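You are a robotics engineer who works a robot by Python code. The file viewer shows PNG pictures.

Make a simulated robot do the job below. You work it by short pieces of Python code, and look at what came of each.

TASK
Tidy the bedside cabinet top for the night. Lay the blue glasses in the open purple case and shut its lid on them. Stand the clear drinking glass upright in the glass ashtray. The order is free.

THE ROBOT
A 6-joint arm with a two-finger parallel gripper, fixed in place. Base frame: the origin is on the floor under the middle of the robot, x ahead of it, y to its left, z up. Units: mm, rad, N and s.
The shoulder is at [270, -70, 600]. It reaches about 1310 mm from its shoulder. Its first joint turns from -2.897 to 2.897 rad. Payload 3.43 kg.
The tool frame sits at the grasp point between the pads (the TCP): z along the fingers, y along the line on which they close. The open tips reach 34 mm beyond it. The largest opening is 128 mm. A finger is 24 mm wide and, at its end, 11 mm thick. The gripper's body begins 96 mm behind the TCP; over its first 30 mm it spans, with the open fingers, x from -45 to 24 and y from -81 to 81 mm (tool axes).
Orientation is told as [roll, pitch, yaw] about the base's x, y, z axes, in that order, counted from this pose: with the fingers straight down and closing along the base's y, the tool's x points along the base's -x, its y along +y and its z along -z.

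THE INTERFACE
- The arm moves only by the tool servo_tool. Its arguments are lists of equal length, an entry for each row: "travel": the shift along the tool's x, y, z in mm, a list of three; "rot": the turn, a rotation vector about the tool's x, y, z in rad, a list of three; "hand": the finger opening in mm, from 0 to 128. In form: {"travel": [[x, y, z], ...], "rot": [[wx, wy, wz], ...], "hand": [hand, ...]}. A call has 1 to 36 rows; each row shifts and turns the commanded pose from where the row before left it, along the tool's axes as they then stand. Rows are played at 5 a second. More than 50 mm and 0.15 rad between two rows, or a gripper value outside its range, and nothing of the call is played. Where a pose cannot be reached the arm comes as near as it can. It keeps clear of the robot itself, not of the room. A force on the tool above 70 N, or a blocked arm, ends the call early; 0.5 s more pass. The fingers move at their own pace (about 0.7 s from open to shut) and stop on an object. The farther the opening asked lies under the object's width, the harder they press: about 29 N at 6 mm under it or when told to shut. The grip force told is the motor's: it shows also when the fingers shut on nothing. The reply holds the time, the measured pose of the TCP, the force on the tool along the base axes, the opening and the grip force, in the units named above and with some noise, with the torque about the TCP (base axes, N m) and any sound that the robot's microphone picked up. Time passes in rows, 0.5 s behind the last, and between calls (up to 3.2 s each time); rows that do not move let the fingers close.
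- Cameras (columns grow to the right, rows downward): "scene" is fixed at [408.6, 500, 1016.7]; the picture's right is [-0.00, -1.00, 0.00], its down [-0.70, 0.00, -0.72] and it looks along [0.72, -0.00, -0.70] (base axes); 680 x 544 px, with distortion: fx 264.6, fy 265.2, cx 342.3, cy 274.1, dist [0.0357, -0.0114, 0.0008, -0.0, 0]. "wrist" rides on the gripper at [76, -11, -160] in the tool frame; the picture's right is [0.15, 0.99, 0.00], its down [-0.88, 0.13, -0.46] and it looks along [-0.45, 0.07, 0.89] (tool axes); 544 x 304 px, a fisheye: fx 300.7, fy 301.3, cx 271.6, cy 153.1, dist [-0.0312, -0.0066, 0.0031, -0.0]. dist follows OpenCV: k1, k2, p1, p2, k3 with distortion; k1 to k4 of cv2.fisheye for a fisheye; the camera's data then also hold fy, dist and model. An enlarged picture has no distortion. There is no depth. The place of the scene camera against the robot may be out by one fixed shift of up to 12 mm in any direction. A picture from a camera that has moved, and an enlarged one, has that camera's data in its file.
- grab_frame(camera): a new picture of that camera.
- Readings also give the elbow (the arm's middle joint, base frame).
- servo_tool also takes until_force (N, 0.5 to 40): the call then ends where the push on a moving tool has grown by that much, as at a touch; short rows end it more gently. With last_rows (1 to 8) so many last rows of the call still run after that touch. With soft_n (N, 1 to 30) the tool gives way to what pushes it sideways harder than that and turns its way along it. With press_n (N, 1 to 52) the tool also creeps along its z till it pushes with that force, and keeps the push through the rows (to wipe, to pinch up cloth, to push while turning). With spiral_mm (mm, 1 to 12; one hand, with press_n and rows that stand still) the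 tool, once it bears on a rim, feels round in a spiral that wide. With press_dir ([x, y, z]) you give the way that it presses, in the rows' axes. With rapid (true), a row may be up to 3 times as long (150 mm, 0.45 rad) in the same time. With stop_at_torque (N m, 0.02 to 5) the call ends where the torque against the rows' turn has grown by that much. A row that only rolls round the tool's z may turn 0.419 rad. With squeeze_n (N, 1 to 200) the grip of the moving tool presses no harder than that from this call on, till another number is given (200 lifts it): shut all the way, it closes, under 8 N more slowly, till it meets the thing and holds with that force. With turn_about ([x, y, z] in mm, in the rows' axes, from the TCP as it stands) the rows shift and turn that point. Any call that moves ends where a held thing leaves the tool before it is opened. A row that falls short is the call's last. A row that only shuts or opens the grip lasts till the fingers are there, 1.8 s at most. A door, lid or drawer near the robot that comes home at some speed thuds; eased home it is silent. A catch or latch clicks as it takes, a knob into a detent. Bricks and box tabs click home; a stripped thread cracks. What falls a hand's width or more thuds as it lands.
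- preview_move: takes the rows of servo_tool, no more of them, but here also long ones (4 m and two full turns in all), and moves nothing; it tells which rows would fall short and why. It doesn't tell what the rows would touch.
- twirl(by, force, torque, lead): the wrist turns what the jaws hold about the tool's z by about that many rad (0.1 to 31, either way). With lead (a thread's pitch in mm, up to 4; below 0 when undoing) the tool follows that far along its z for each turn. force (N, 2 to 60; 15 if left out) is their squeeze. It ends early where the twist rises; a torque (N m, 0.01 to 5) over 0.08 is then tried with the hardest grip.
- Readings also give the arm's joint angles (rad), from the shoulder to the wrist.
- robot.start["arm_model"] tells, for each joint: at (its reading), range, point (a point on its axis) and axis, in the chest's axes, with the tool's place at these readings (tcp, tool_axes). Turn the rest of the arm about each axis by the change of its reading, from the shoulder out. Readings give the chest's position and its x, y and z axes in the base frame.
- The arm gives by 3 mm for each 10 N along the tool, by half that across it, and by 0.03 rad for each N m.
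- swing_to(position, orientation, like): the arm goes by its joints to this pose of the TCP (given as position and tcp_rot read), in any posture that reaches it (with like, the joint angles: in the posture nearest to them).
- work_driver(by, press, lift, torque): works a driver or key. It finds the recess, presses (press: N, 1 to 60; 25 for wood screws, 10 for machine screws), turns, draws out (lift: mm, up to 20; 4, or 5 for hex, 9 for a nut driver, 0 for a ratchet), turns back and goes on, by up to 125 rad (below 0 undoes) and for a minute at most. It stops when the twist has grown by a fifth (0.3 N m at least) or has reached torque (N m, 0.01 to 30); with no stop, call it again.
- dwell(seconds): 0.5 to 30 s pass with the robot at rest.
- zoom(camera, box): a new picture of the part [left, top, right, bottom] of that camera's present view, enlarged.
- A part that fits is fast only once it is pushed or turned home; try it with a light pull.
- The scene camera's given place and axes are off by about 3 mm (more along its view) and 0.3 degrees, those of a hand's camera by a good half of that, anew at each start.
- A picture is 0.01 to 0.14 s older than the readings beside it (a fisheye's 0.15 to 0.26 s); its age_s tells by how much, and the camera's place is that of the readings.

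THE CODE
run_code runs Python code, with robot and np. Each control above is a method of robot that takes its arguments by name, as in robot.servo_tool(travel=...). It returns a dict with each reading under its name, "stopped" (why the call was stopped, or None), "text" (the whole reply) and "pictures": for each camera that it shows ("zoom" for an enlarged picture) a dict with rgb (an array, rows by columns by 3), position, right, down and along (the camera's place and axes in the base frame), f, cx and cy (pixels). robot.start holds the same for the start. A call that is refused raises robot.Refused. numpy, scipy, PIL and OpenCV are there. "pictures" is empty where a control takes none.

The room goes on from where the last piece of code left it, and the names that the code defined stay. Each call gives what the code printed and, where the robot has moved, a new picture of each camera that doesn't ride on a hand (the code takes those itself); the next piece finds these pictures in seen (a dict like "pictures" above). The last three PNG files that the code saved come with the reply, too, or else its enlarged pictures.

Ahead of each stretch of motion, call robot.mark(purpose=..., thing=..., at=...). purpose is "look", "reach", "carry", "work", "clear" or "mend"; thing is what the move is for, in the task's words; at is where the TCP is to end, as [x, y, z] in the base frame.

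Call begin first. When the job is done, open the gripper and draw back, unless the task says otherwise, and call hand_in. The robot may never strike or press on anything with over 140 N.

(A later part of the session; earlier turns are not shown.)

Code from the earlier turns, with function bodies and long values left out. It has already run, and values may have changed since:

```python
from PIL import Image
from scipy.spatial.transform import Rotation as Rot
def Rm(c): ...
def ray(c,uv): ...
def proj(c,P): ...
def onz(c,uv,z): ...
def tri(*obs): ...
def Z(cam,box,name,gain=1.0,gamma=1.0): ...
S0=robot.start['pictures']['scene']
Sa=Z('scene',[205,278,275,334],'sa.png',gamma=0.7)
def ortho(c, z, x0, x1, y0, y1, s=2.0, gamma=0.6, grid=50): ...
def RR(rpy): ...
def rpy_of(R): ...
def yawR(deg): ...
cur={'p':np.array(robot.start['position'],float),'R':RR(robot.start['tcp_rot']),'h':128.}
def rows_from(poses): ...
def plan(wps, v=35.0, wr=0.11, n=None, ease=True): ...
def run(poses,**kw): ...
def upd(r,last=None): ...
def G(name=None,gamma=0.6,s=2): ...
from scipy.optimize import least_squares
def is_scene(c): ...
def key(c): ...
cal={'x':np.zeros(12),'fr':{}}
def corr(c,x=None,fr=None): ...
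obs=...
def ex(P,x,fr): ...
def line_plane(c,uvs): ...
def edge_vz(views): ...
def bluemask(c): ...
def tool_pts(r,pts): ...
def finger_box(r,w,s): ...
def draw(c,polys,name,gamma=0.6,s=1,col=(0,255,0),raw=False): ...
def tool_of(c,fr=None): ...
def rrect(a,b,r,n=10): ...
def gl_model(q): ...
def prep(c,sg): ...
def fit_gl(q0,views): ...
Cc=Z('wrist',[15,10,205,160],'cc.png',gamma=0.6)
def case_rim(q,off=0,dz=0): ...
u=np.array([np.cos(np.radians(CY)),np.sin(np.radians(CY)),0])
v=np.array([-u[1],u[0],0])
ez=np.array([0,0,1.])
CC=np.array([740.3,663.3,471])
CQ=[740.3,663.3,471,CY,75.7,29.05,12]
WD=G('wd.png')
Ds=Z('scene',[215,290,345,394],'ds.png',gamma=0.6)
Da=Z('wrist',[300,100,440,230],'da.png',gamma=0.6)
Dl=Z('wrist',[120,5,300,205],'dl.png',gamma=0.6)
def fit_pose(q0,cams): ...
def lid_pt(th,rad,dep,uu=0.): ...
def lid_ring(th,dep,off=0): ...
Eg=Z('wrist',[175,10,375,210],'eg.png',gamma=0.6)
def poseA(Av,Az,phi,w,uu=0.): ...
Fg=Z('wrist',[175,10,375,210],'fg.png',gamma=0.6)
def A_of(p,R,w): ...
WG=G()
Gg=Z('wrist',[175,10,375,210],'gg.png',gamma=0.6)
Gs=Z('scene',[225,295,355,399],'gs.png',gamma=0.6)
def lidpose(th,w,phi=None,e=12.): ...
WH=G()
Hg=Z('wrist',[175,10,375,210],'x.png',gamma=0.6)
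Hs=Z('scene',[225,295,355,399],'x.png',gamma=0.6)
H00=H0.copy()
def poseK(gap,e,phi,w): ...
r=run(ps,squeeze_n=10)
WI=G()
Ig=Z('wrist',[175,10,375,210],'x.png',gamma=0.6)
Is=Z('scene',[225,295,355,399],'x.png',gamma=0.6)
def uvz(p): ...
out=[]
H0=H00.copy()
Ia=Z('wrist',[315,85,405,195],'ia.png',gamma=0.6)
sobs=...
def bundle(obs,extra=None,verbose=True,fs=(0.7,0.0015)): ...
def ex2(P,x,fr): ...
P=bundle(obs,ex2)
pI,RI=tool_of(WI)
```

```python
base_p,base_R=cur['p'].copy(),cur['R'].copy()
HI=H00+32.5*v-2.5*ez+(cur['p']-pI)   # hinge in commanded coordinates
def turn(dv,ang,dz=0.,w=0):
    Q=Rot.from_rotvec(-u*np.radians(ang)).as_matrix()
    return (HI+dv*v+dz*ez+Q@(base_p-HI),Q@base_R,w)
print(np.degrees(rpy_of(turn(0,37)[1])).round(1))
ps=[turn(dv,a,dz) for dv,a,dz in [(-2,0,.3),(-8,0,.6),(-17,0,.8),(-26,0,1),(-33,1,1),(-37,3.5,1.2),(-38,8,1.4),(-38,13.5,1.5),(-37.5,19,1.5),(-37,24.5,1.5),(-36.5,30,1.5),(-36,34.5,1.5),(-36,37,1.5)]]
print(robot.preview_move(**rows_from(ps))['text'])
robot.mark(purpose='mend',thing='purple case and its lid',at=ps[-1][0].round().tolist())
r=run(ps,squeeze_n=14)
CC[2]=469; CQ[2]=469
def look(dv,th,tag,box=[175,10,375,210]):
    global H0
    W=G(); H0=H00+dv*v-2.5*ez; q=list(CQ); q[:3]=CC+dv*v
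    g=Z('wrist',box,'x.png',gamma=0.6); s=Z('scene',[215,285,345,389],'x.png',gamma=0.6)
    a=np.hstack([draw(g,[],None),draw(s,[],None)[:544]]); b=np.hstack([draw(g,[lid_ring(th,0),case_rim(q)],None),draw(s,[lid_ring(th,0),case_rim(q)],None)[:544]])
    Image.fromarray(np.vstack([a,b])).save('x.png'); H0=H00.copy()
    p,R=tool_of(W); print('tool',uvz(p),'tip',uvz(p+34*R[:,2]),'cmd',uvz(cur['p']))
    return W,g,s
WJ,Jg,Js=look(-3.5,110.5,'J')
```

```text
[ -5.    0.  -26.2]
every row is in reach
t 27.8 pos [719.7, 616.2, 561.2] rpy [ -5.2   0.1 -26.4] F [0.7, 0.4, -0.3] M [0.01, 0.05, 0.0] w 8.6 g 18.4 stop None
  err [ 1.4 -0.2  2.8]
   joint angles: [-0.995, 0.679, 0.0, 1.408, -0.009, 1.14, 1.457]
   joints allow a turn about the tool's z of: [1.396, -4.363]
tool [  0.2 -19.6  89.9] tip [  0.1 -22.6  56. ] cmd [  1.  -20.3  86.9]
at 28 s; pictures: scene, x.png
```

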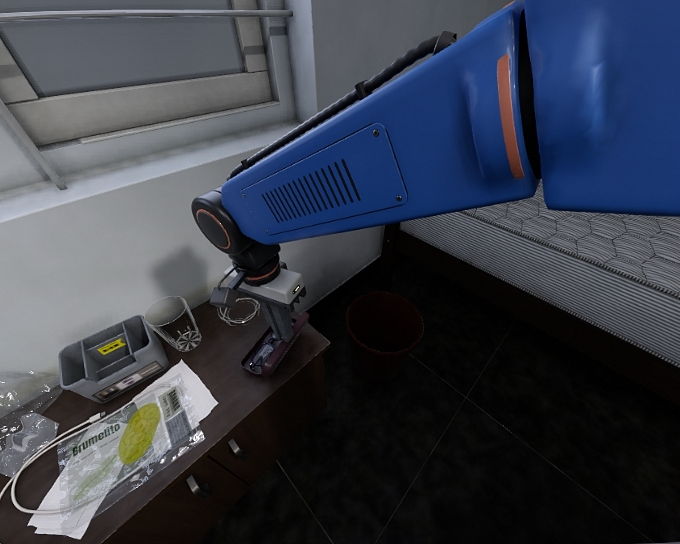

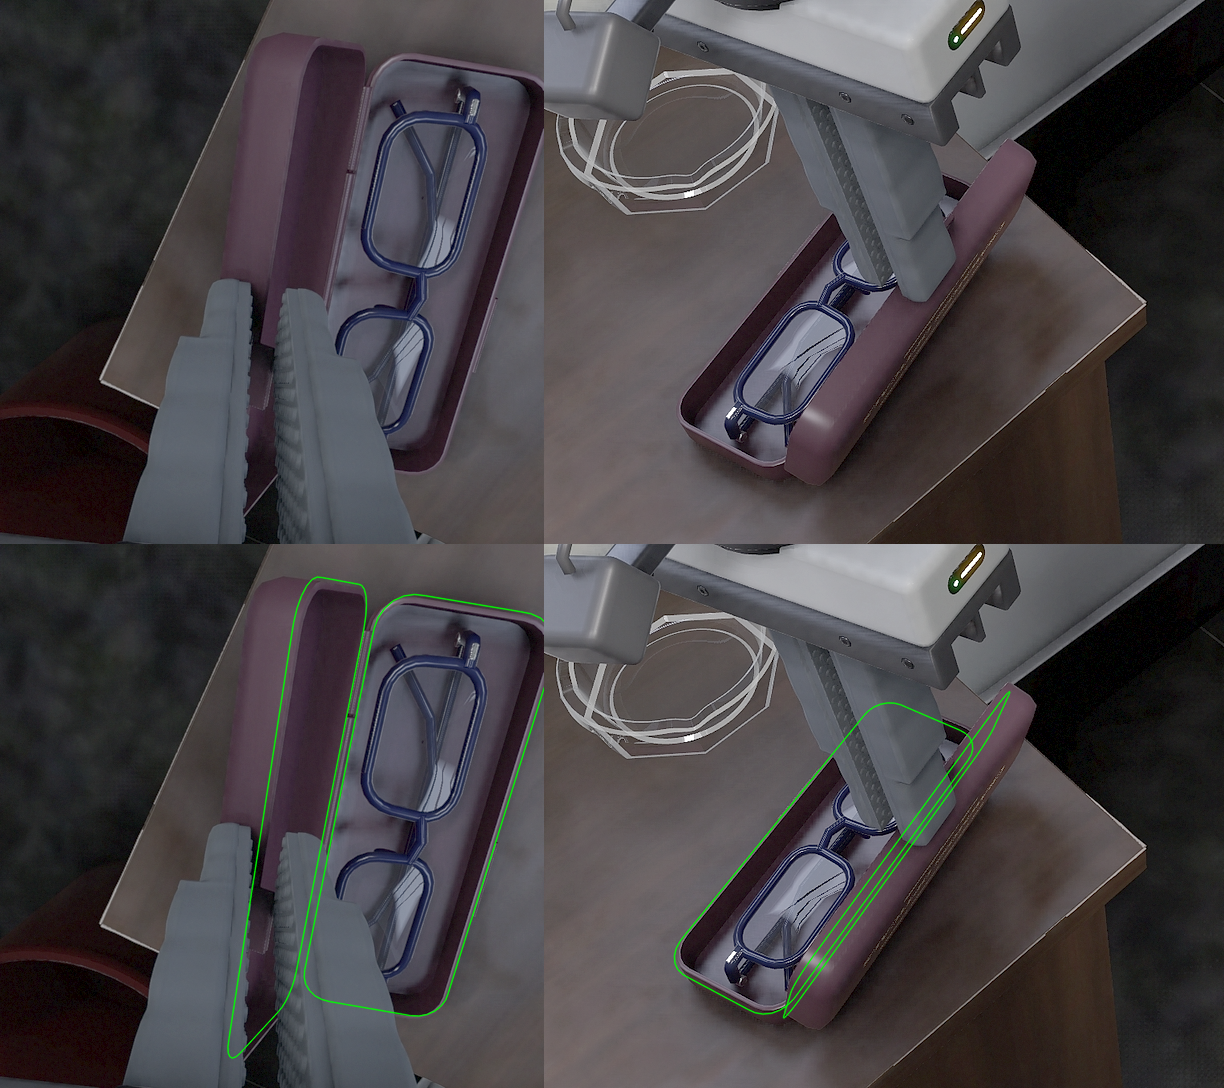

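```python
rJ=r
J1=Z('scene',[235,345,285,385],'j1.png',gamma=0.55)
J2=Z('wrist',[265,20,385,140],'j2.png',gamma=0.55)
out=[]
for dv,dz,th in [(-4.5,0,108),(-4.5,2.5,108)]:
    H0=H00+dv*v+(dz-2.5)*ez; q=list(CQ); q[:3]=CC+dv*v
    rim=case_rim(q); rim[:,2]+=dz*(1-((rim-H0)@v)/61)
    out.append(np.hstack([draw(J2,[lid_ring(th,0),rim],None),draw(J1,[lid_ring(th,0),rim],None)[:544]]))
H0=H00.copy()
Image.fromarray(np.vstack(out)).save('m.png')
```

```text
at 28 s; pictures: j1.png, j2.png, m.png
```

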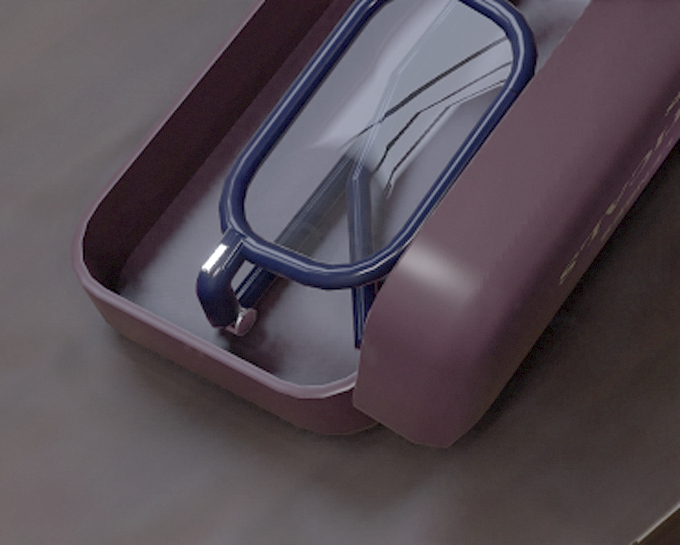

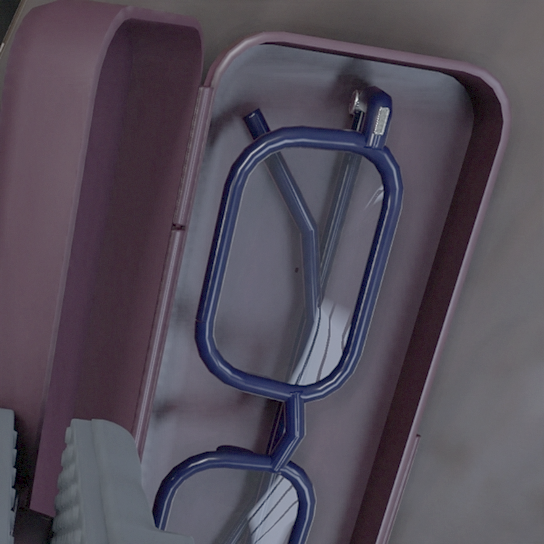

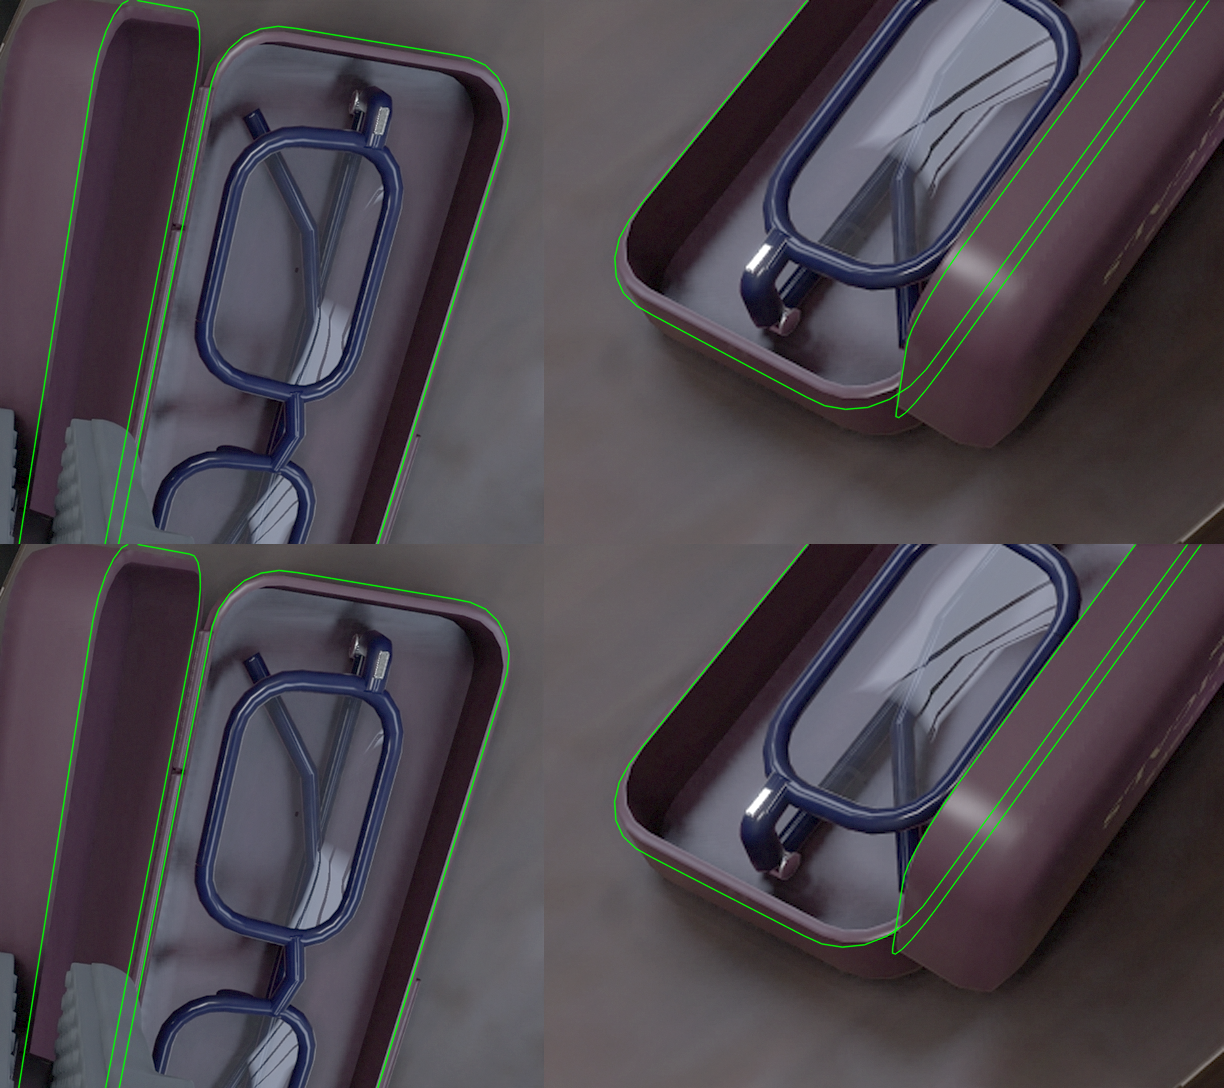

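```python
OFF=-0.8*u+0.6*v+2.7*ez
def poseT(Tv,Tz,phi,w,uu=0.2):   # T: middle between the tips, from H00
    f=np.radians(phi); t=np.sin(f)*v-np.cos(f)*ez; n=np.cos(f)*v+np.sin(f)*ez
    return (H00+uu*u+Tv*v+Tz*ez-34*t-OFF, np.c_[-u,n,t], w)
def arc(a,phi,hv=-4.5,lift=0.,rad=58.9,w=0): return poseT(hv+rad*np.cos(np.radians(a)),-2.5+lift+rad*np.sin(np.radians(a)),phi,w)
print(uvz(arc(107.9,-5,lift=2.3)[0]),uvz(cur['p']))
ps=[arc(a,phi,lift=l) for a,phi,l in [(105.5,-7.4,2.2),(100.5,-12.4,1.9),(95,-18,1.5),(89.5,-23.4,1.1),(84,-28,.6),(78.5,-31,.2),(73,-32,0),(67.5,-32,0),(63,-31.5,0),(60.5,-31,0)]]
print(robot.preview_move(**rows_from(ps))['text'])
for p,R,_ in ps[-5:]:
    wc=p-251*R[:,2]; print('wrist to back edge',round(0.71*(850-wc[0])+0.7*(893-wc[1])))
robot.mark(purpose='work',thing='lid of the purple case',at=ps[-1][0].round().tolist())
r=run(ps,squeeze_n=8)
WK,Kg,Ks=look(-4.5,60,'K')
```

```text
[  1.  -20.2  87. ] [  1.  -20.3  86.9]
every row is in reach
wrist to back edge 124
wrist to back edge 114
wrist to back edge 109
wrist to back edge 107
wrist to back edge 107
t 30.0 pos [745.0, 671.6, 547.5] rpy [-31.1   0.  -26.2] F [0.0, 0.9, 1.3] M [-0.07, 0.07, 0.02] w 8.6 g 19.5 stop None
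  err [-0.6 -0.2  0.8]
   joint angles: [-1.016, 1.068, 0.0, 0.735, -0.054, 1.876, 1.47]
   joints allow a turn about the tool's z of: [1.396, -4.363]
tool [ 0.  40.9 76.7] tip [ 0.  23.3 47.5] cmd [ 1.  41.4 75.2]
at 30 s; pictures: scene, x.png
```

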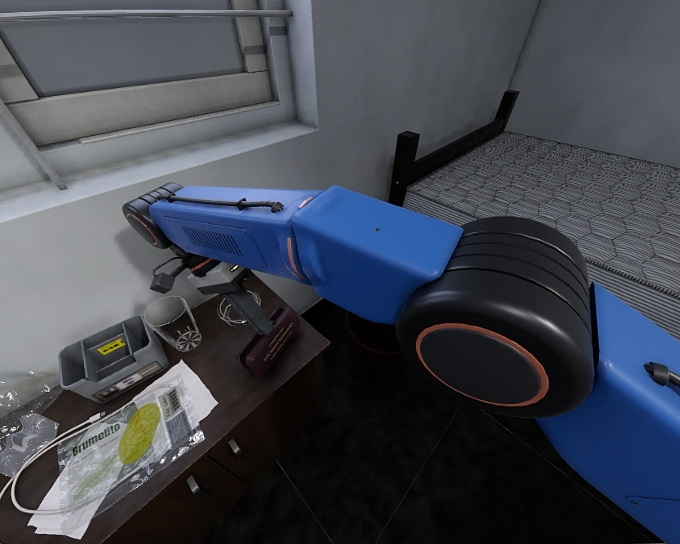

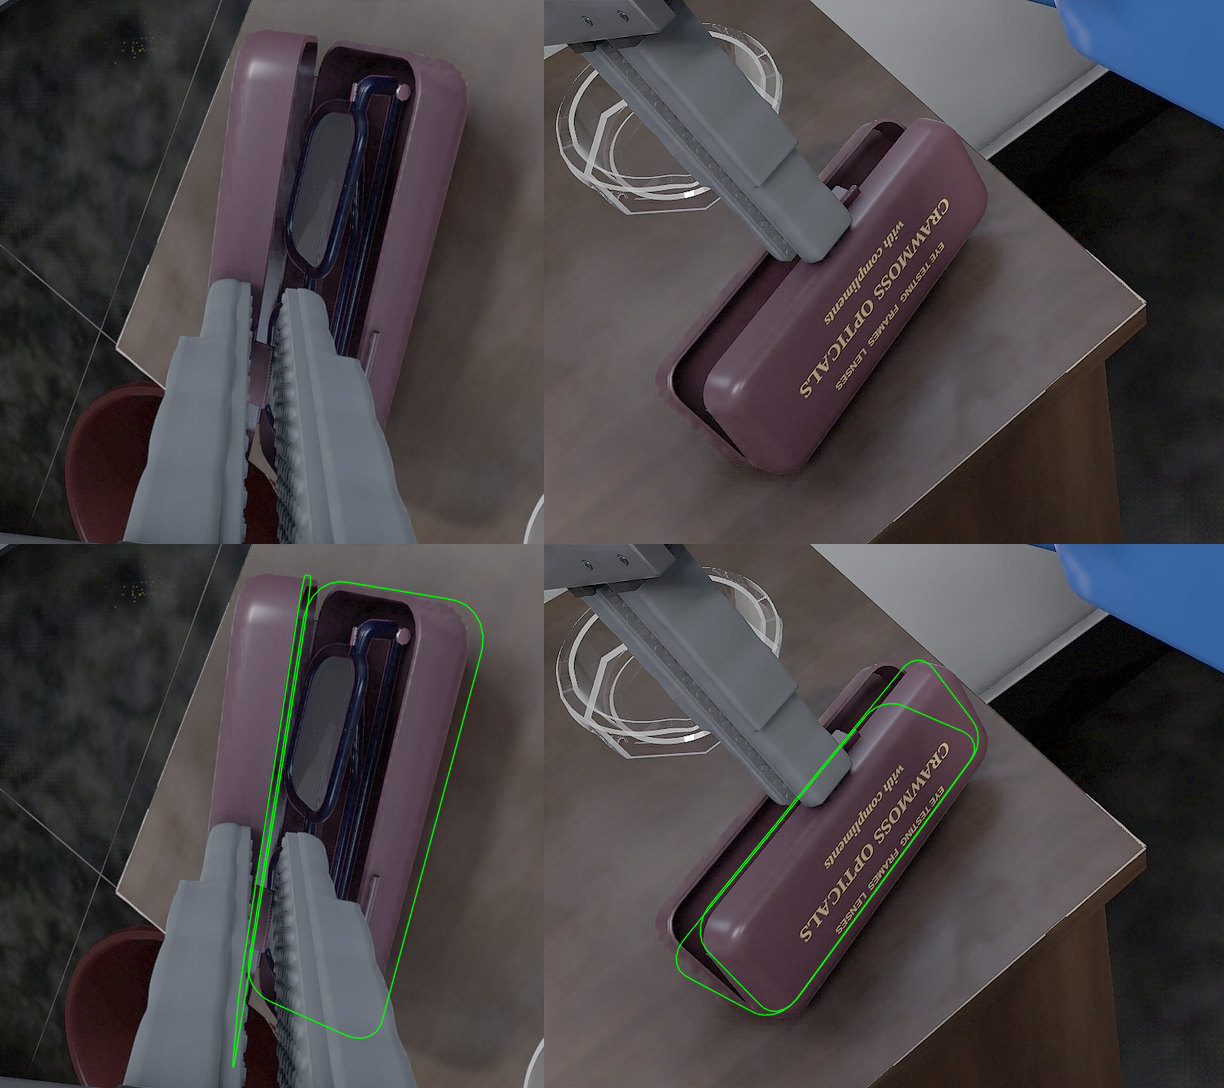

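```python
rK=r
K1=Z('wrist',[225,15,365,175],'k1.png',gamma=0.5)
K2=Z('scene',[228,298,308,386],'k2.png',gamma=0.5)
def case_model(hv,hz,th,al,uu=1.5):
    Hh=H00+hv*v+hz*ez+uu*u
    def ring(a,dep,off=0):
        p=rrect(75.7+off,29.05+off,12+off); t=np.radians(a)
        return Hh+p[:,:1]*u+(31.5+p[:,1:])*(np.cos(t)*v+np.sin(t)*ez)+dep*(-np.sin(t)*v+np.cos(t)*ez)
    return [ring(th,0),ring(al,0),ring(al,-15,0.9)]
for nme,vw in dict(baserim=[(Kg,(408,200)),(Ks,(185,305))],lidrim=[(Kg,(283,170)),(Ks,(210,318))]).items():
    H0=H00.copy(); print(nme,edge_vz(vw).round(1))
out=[]
for a in [(-5,-2,60,33),(-5,-2,60,40)]:
    out.append(np.hstack([draw(K1,case_model(*a),None),draw(K2,case_model(*a),None)[:544]]))
Image.fromarray(np.vstack(out)).save('m.png')
```

```text
baserim [50.2 24.9]
lidrim [23.1 48.6]
at 30 s; pictures: k1.png, k2.png, m.png
```

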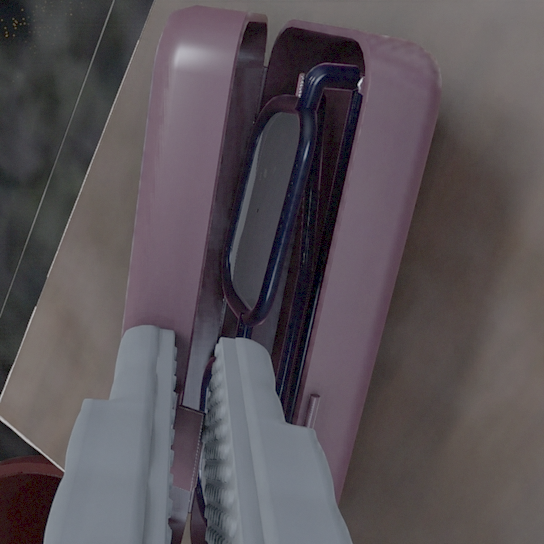

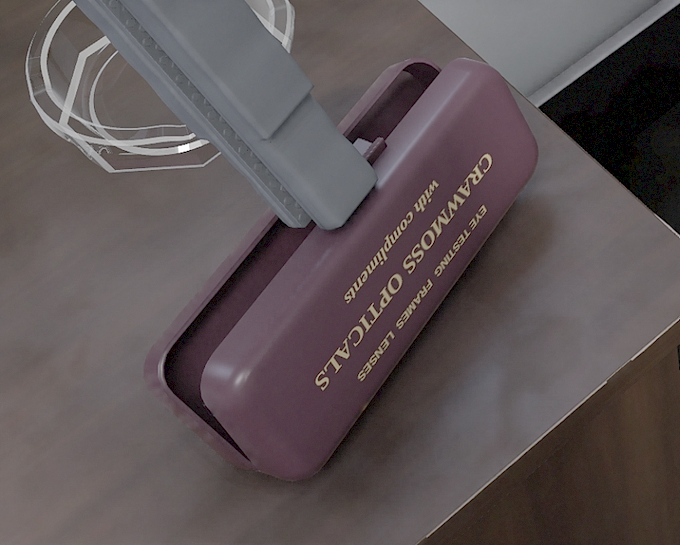

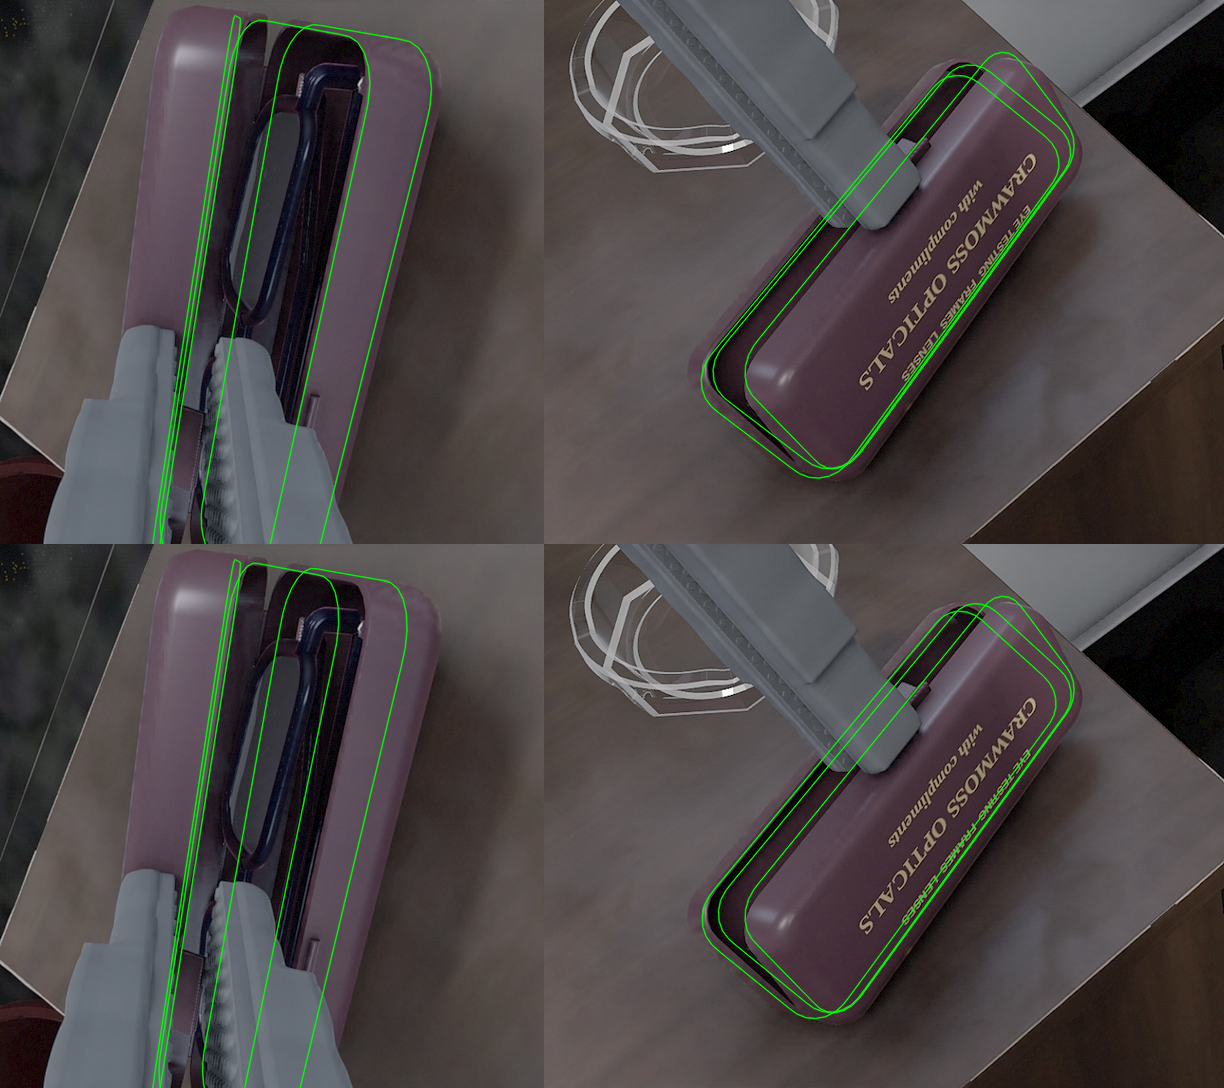

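```python
OFF=-0.9*u+0.0*v+2.0*ez
def Tof(p,R): return uvz(p+OFF+34*R[:,2])
T0=Tof(cur['p'],cur['R']); print(T0)
ps=[poseT(T0[1]+a,T0[2]+b,-31,w,uu=T0[0]) for a,b,w in [(2.0,-1.2,0),(5,-3.2,0),(6,-4,14),(6,-4,21),(6,-4.2,28),(5.8,-4.8,35),(5.3,-5.8,40)]]
print(robot.preview_move(**rows_from(ps))['text'])
robot.mark(purpose='work',thing='lid of the purple case',at=ps[-1][0].round().tolist())
r=run(ps)
WL,Lg,Ls=look(0,40,'L')
```

```text
[ 0.1 23.9 48.1]
every row is in reach
t 32.0 pos [749.1, 675.3, 542.6] rpy [-31.4  -0.1 -26.1] F [0.1, -0.6, 3.8] M [-0.06, 0.02, 0.02] w 40.0 g 0.3 stop None
  err [ 1.2 -1.2  1.7]
   joint angles: [-1.016, 1.091, 0.0, 0.698, -0.054, 1.895, 1.47]
   joints allow a turn about the tool's z of: [1.396, -4.363]
tool [ 1.1 46.2 71.3] tip [ 1.1 28.5 42.3] cmd [ 1.  46.7 69.4]
at 32 s; pictures: scene, x.png
```

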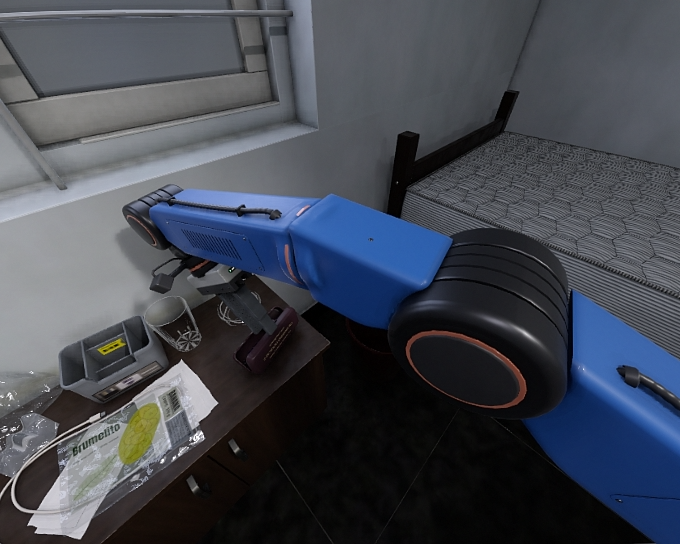

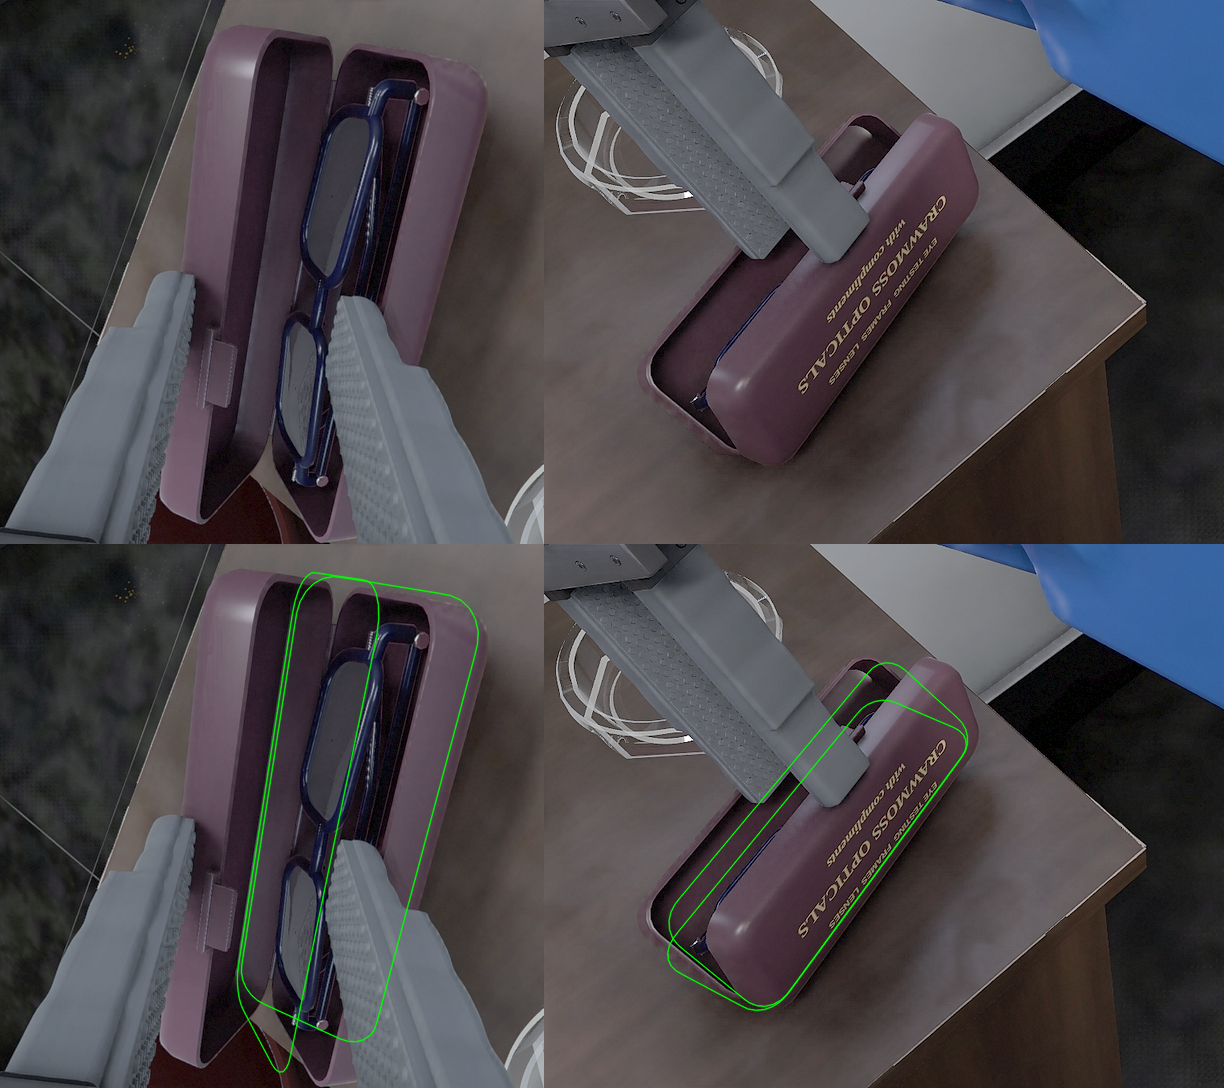

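```python
rL=r
L1=Z('wrist',[215,15,375,195],'l1.png',gamma=0.5)
L2=Z('scene',[226,296,306,384],'l2.png',gamma=0.5)
H0=H00.copy()
for nme,vw in dict(baserim=[(Lg,(408,200)),(Ls,(150,295))],lidrim=[(Lg,(240,170)),(Ls,(215,305))]).items():
    print(nme,edge_vz(vw).round(1))
out=[]
for a in [(1,-7,72,25)]:
    out.append(np.hstack([draw(L1,case_model(*a),None),draw(L2,case_model(*a),None)[:544]]))
Image.fromarray(np.vstack(out)).save('m.png')
```

```text
baserim [60.1 34.7]
lidrim [21.7 54.2]
at 32 s; pictures: l1.png, l2.png, m.png
```

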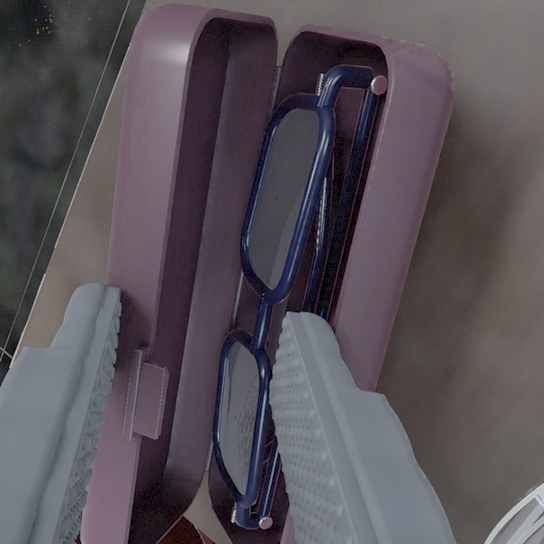

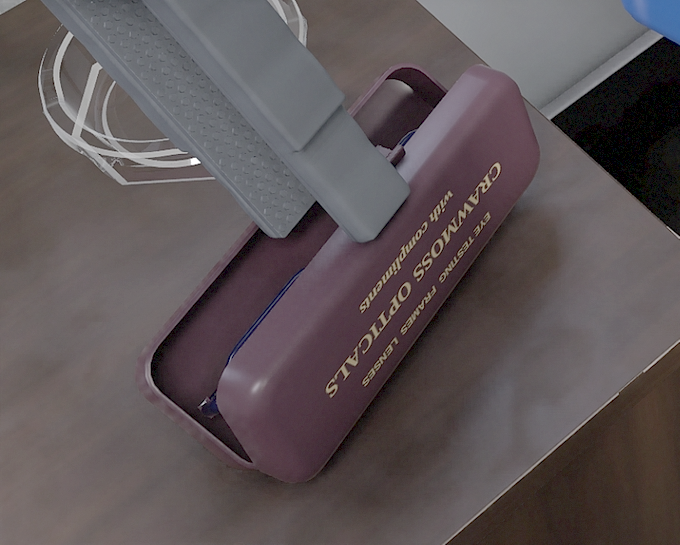

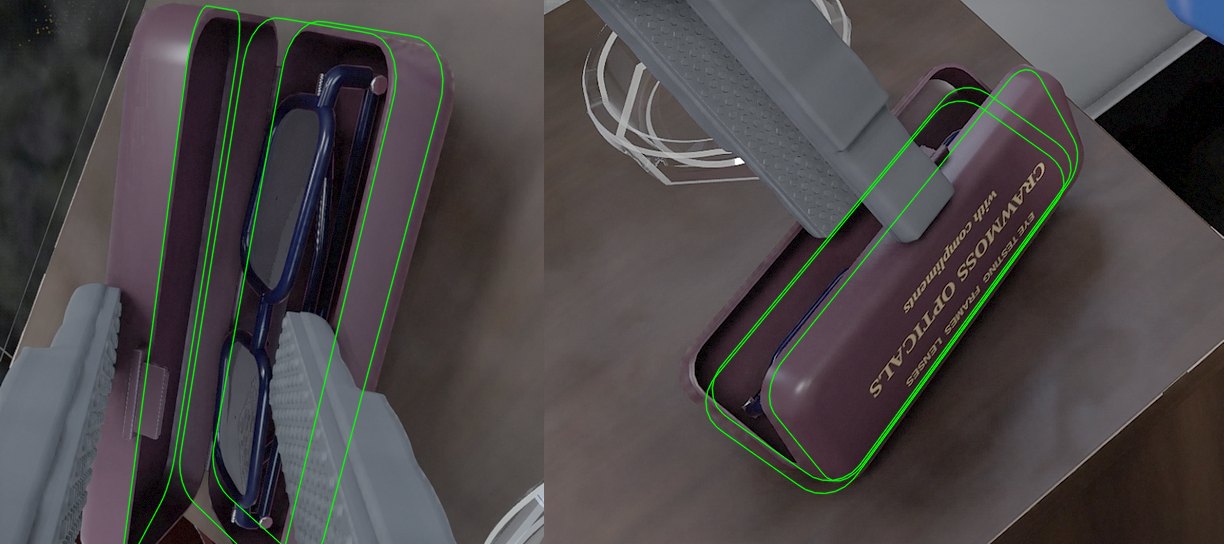

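```python
T0=Tof(cur['p'],cur['R']); print(T0)
ps=[poseT(T0[1]+a,T0[2]+b,-31,w,uu=T0[0]) for a,b,w in [(0.5,1.5,40),(1,3.5,40),(1,4,46),(1,3.5,52),(1,2.5,58)]]
robot.mark(purpose='mend',thing='purple case and its lid',at=ps[-1][0].round().tolist())
r=run(ps)
WM,Mg,Ms=look(25,55,'M')
```

```text
[ 0.1 29.2 42.3]
t 33.9 pos [748.6, 677.5, 544.6] rpy [-31.2  -0.2 -26.1] F [0.7, -0.2, -0.6] M [0.0, 0.04, 0.01] w 58.1 g 0.0 stop None
  err [0.2 0.1 1.2]
   joint angles: [-1.018, 1.091, 0.0, 0.695, -0.056, 1.894, 1.471]
   joints allow a turn about the tool's z of: [1.396, -4.363]
tool [-0.  47.7 73.6] tip [ 0.1 30.1 44.5] cmd [ 1.  47.7 71.9]
at 34 s; pictures: scene, x.png
```

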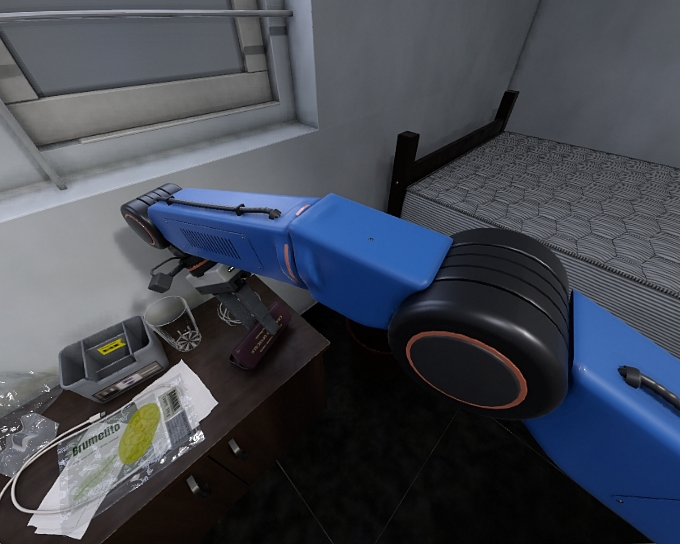

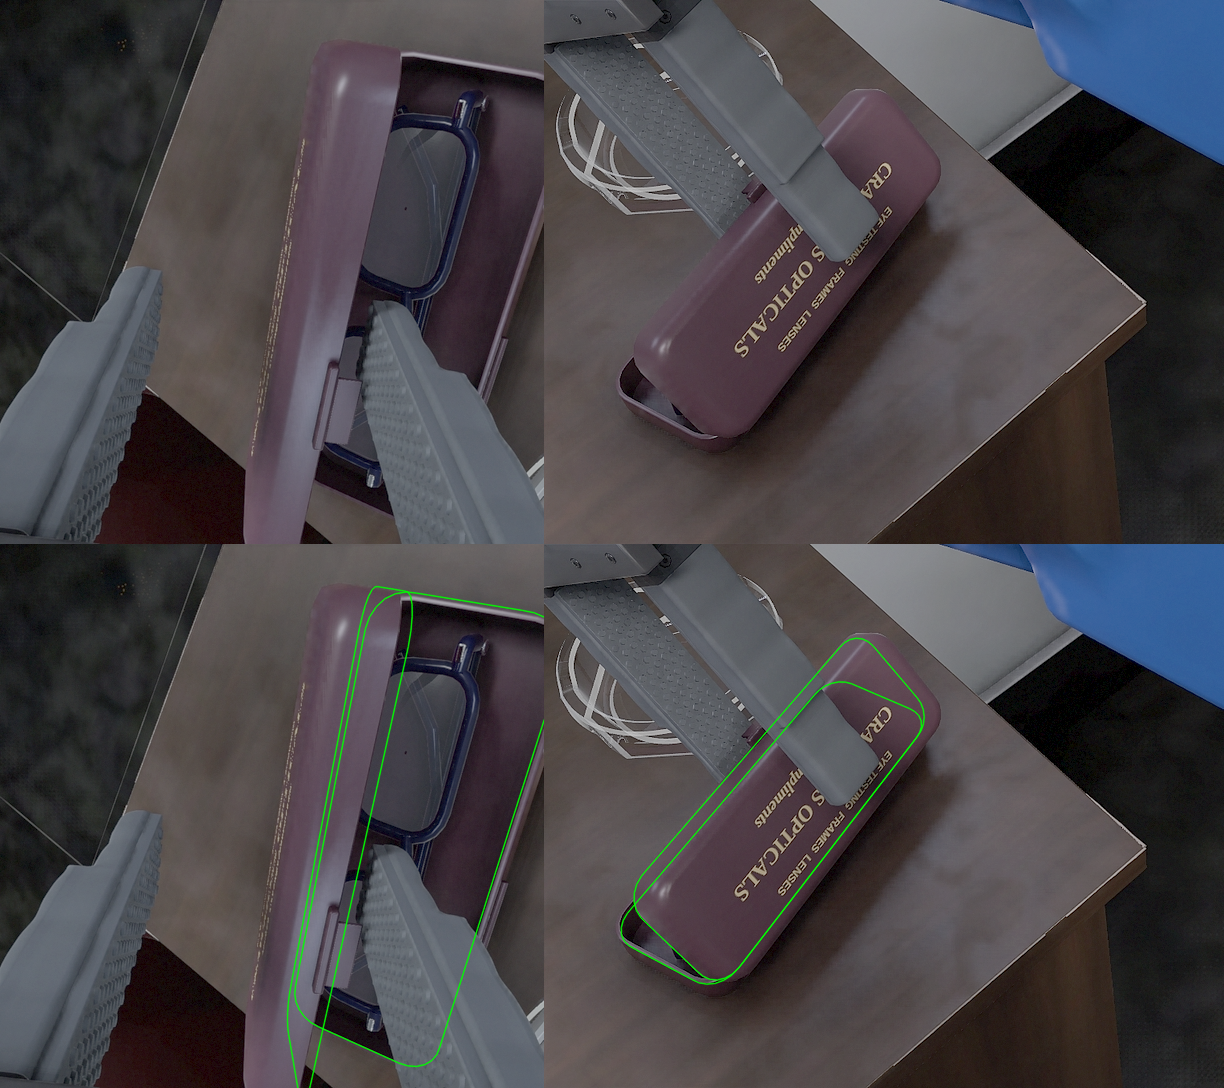

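```python
rM=r
M1=Z('wrist',[265,15,425,195],'m1.png',gamma=0.5)
M2=Z('scene',[220,296,300,384],'m2.png',gamma=0.5)
for nme,vw in dict(lidrim=[(Mg,(378,180)),(Ms,(150,262))]).items():
    print(nme,edge_vz(vw).round(1))
print('base front',uvz(onz(corr(Mg),(520,272),469)),uvz(onz(corr(Ms),(79,370),469)))
out=[]
for a in [(25,-2.5,58,0,3)]:
    out.append(np.hstack([draw(M1,case_model(*a),None),draw(M2,case_model(*a),None)[:544]]))
Image.fromarray(np.vstack(out)).save('m.png')
# ashtray rings
def circ_fit(views,z0):
    def res(q):
        r=[]
        for c,pts in views:
            p=onz(corr(c),pts,q[2]); r+=list(np.hypot(p[:,0]-q[0],p[:,1]-q[1])-q[3])
        return r
    p=onz(corr(views[0][0]),views[0][1],z0); s=least_squares(res,[*p.mean(0)[:2],z0,40]); return s.x.round(1),np.abs(s.fun).max().round(1)
print('floor ring',circ_fit([(Sa,[(390,225),(480,254),(493,300),(440,395),(340,434),(260,425),(226,360),(280,262)]),(Da,[(350,178),(440,215),(453,265),(400,355),(300,388),(225,365),(202,300),(260,208)])],455))
print('rim inner',circ_fit([(Sa,[(380,126),(470,156),(505,205),(480,295),(290,396),(185,372),(148,295),(200,187)]),(Da,[(420,190),(520,222),(530,385),(380,478),(270,470),(210,425),(196,340)])],480))
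print('rim outer',circ_fit([(Sa,[(380,109),(490,145),(534,215),(495,322),(280,420),(165,390),(121,305),(180,178)]),(Da,[(420,163),(520,192),(500,432),(380,494),(270,490),(170,345),(215,255)])],480))
```

```text
lidrim [58.7 52.6]
base front [-22.4  87.5  -2.5] [-65.8  86.6  -2.5]
floor ring (array([844.7, 758.4, 445.5,  35.8]), np.float64(1.1))
rim inner (array([842.5, 758.1, 478.7,  45.5]), np.float64(1.3))
rim outer (array([844.1, 758.5, 475.8,  52.4]), np.float64(2.7))
at 34 s; pictures: m1.png, m2.png, m.png
```

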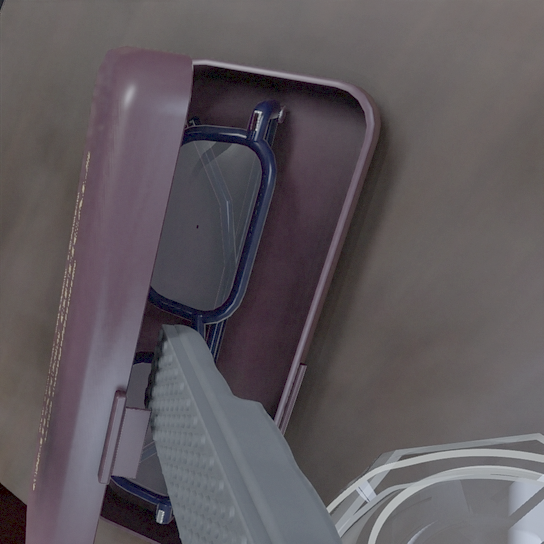

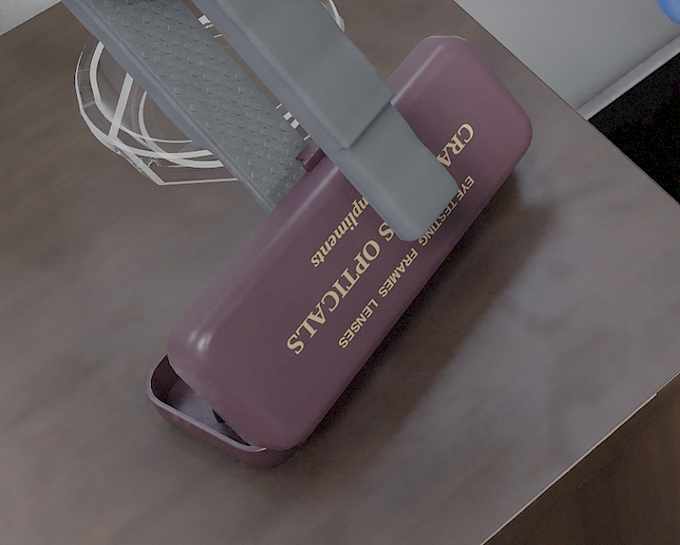

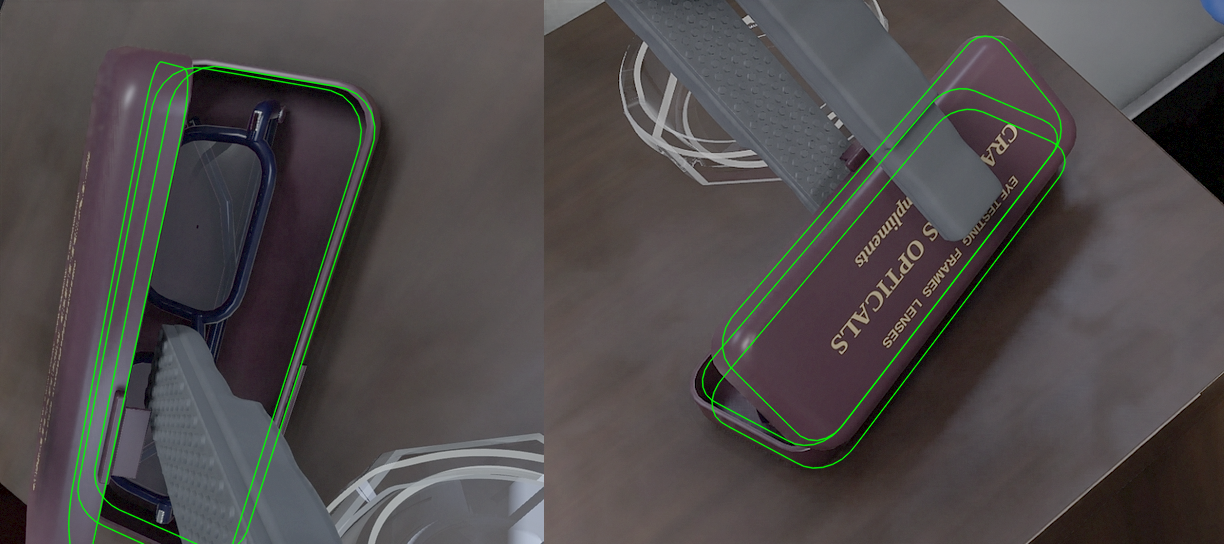

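```python
HV=26.
def poseB(Bv,Bz,phi,w):
    f=np.radians(phi); return poseT(Bv-w/2*np.cos(f),Bz-w/2*np.sin(f),phi,w,uu=0.1)
def catch(th,phi,e,w=58):
    t=np.radians(th); f=np.radians(phi)
    tab=np.array([HV,-2.5])+62*np.array([np.cos(t),np.sin(t)])-6.3*np.array([-np.sin(t),np.cos(t)])
    B=tab+e*np.array([np.sin(f),-np.cos(f)]); return poseB(B[0],B[1],phi,w)
wps=[catch(50,-27,14),catch(42,-23.5,11),catch(34,-21,9)]
ps=plan(wps,v=6,wr=0.04)
print(len(ps),[Tof(p,R)[1:].tolist() for p,R,_ in ps])
robot.mark(purpose='work',thing='lid of the purple case',at=ps[-1][0].round().tolist())
r=run(ps)
WN,Ng,Ns=look(26,34,'N')
```

```text
6 [[32.1, 44.4], [36.5, 42.6], [40.8, 40.1], [45.0, 36.1], [49.0, 31.3], [50.6, 28.9]]
t 35.5 pos [754.8, 691.0, 532.6] rpy [-21.3  -0.1 -26.2] F [-0.2, 0.3, -0.3] M [-0.04, -0.03, 0.0] w 58.1 g 0.0 stop None
  err [-0.2  0.1  2.4]
   joint angles: [-1.014, 1.016, 0.0, 0.838, -0.038, 1.655, 1.475]
   joints allow a turn about the tool's z of: [1.396, -4.363]
tool [ 0.5 62.9 60.7] tip [ 0.5 50.5 29.1] cmd [ 1.  62.8 58.7]
at 35 s; pictures: scene, x.png
```

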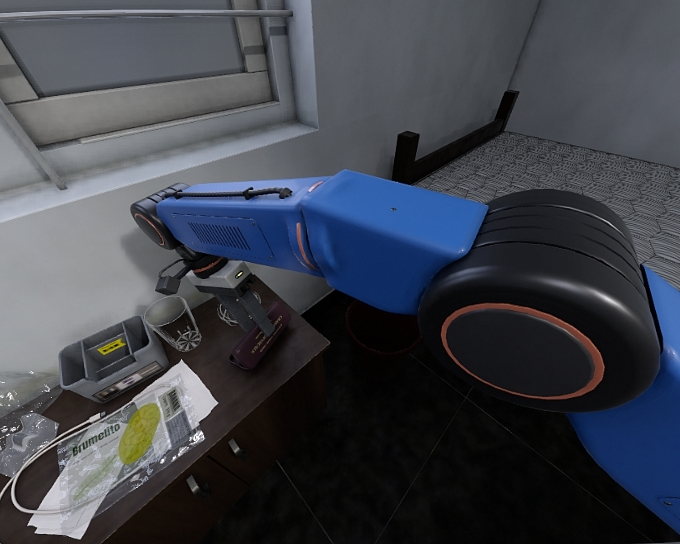

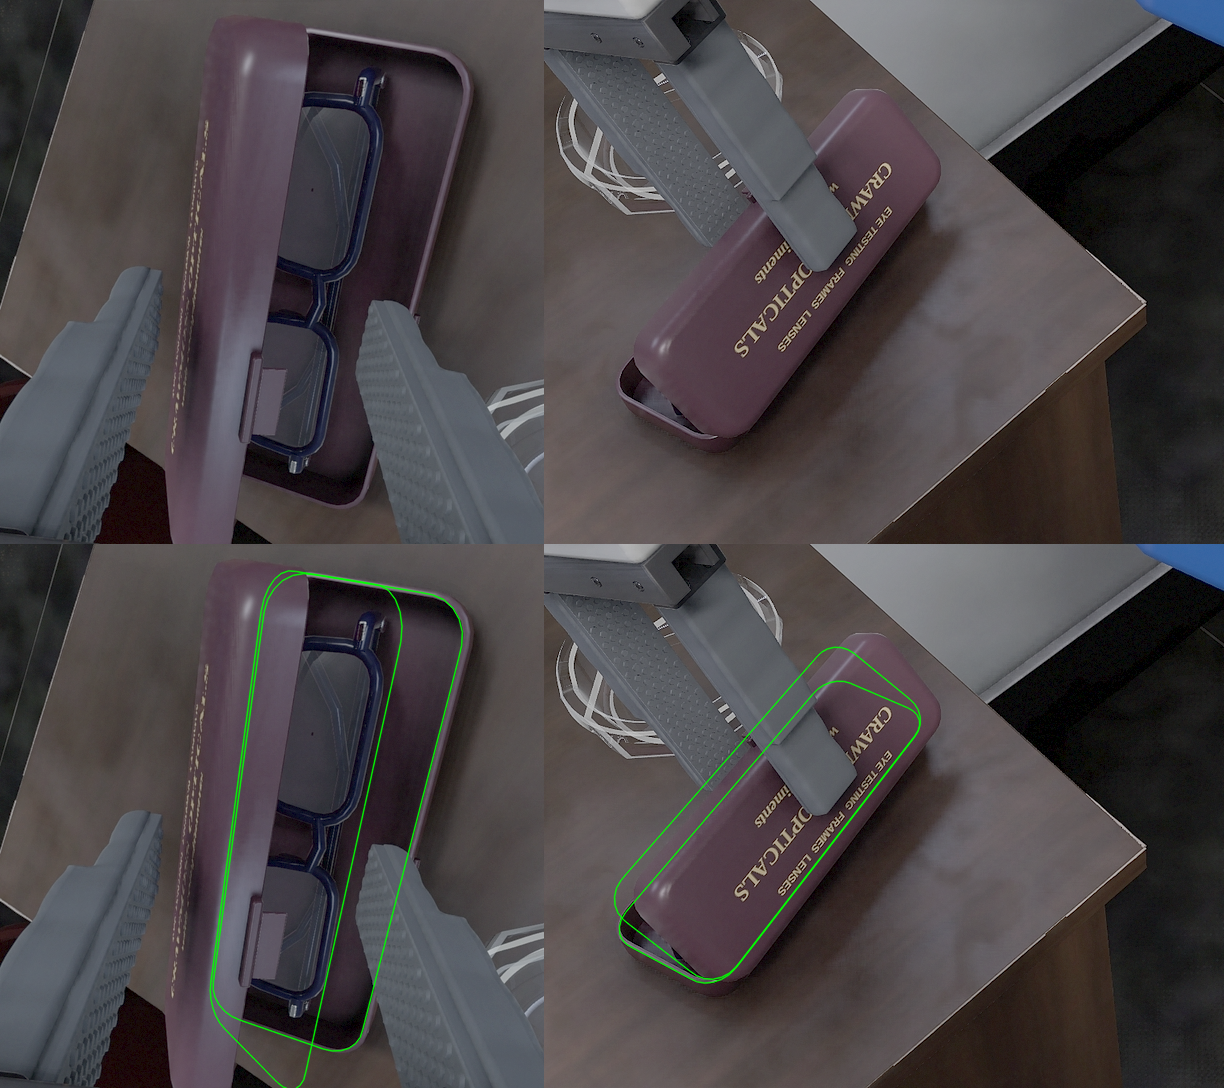

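```python
def poseA2(Av,Az,phi,w):
    f=np.radians(phi); return poseT(Av+w/2*np.cos(f),Az+w/2*np.sin(f),phi,w,uu=0.3)
wps=[poseA2(27,54,-14,50),poseA2(38,63.5,-6,37),poseA2(49,61.5,-1,26)]
ps=plan(wps,v=10,wr=0.1)
robot.mark(purpose='reach',thing='lid of the purple case',at=ps[-1][0].round().tolist())
r=run(ps)
wps=[poseA2(53,56,0,24),poseA2(62,50,0,22),poseA2(71.5,40.5,0,22),poseA2(77.5,28.5,0,22),poseA2(79,19,0,22),poseA2(79,10.5,0,22)]
ps=plan(wps,v=5,wr=0.1,ease=False)
print(len(ps))
robot.mark(purpose='work',thing='lid of the purple case',at=ps[-1][0].round().tolist())
r=run(ps,until_force=10)
print(r['text'])
WO,Og,Os=look(24,0,'O')
```

```text
t 37.1 pos [755.1, 691.4, 566.6] rpy [ -1.1  -0.2 -26.1] F [0.4, -0.1, 0.1] M [0.05, -0.05, -0.02] w 40.2 g 0.0 stop None
  err [-0.   0.7  1.8]
   joint angles: [-1.005, 0.792, 0.0, 1.182, -0.005, 1.185, 1.464]
   joints allow a turn about the tool's z of: [1.396, -4.363]
13
t 40.6 pos [768.3, 716.1, 521.6] rpy [ -0.2  -0.1 -26.2] F [-0.9, -0.4, 2.1] M [-0.02, 0.0, 0.0] w 21.8 g 0.4 stop stopped in row 13: the force on the tool changed by as much as was asked; the commanded pose now lies on the row's line, as far along as the tool got
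  err [1.  0.9 7.6]
   joint angles: [-1.007, 0.871, 0.0, 1.124, -0.002, 1.148, 1.464]
   joints allow a turn about the tool's z of: [1.396, -4.363]
   heard: thud
   stopped in row 13: the force on the tool changed by as much as was asked; the commanded pose now lies on the row's line, as far along as the tool got
time_s: 40.6
position: [768.3, 716.1, 521.6]
tcp_rot: [-0.003, -0.002, -0.457]
ft_force: [-0.9, -0.4, 2.1]
moment: [-0.02, 0.0, 0.0]
gripper_width: 21.8
grip_force: 0.4
joint angles: [-1.007, 0.871, 0.0, 1.124, -0.002, 1.148, 1.464]
elbow: [517.7, 321.9, 935.3]
joints allow a turn about the tool's z of: [1.396, -4.363]
chest position: [270.8, 0.2, 597.3]
chest axes: [[1.0, 0.0, -0.0017], [0.0, 1.0, -0.002], [0.0017, 0.002, 1.0]]
heard: thud
stopped in row 13: the force on the tool changed by as much as was asked; the commanded pose now lies on the row's line, as far along as the tool got
tool [ 0.3 91.6 48.5] tip [ 0.3 91.4 14.5] cmd [ 1.8 91.2 50.1]
at 41 s; pictures: scene, x.png
```

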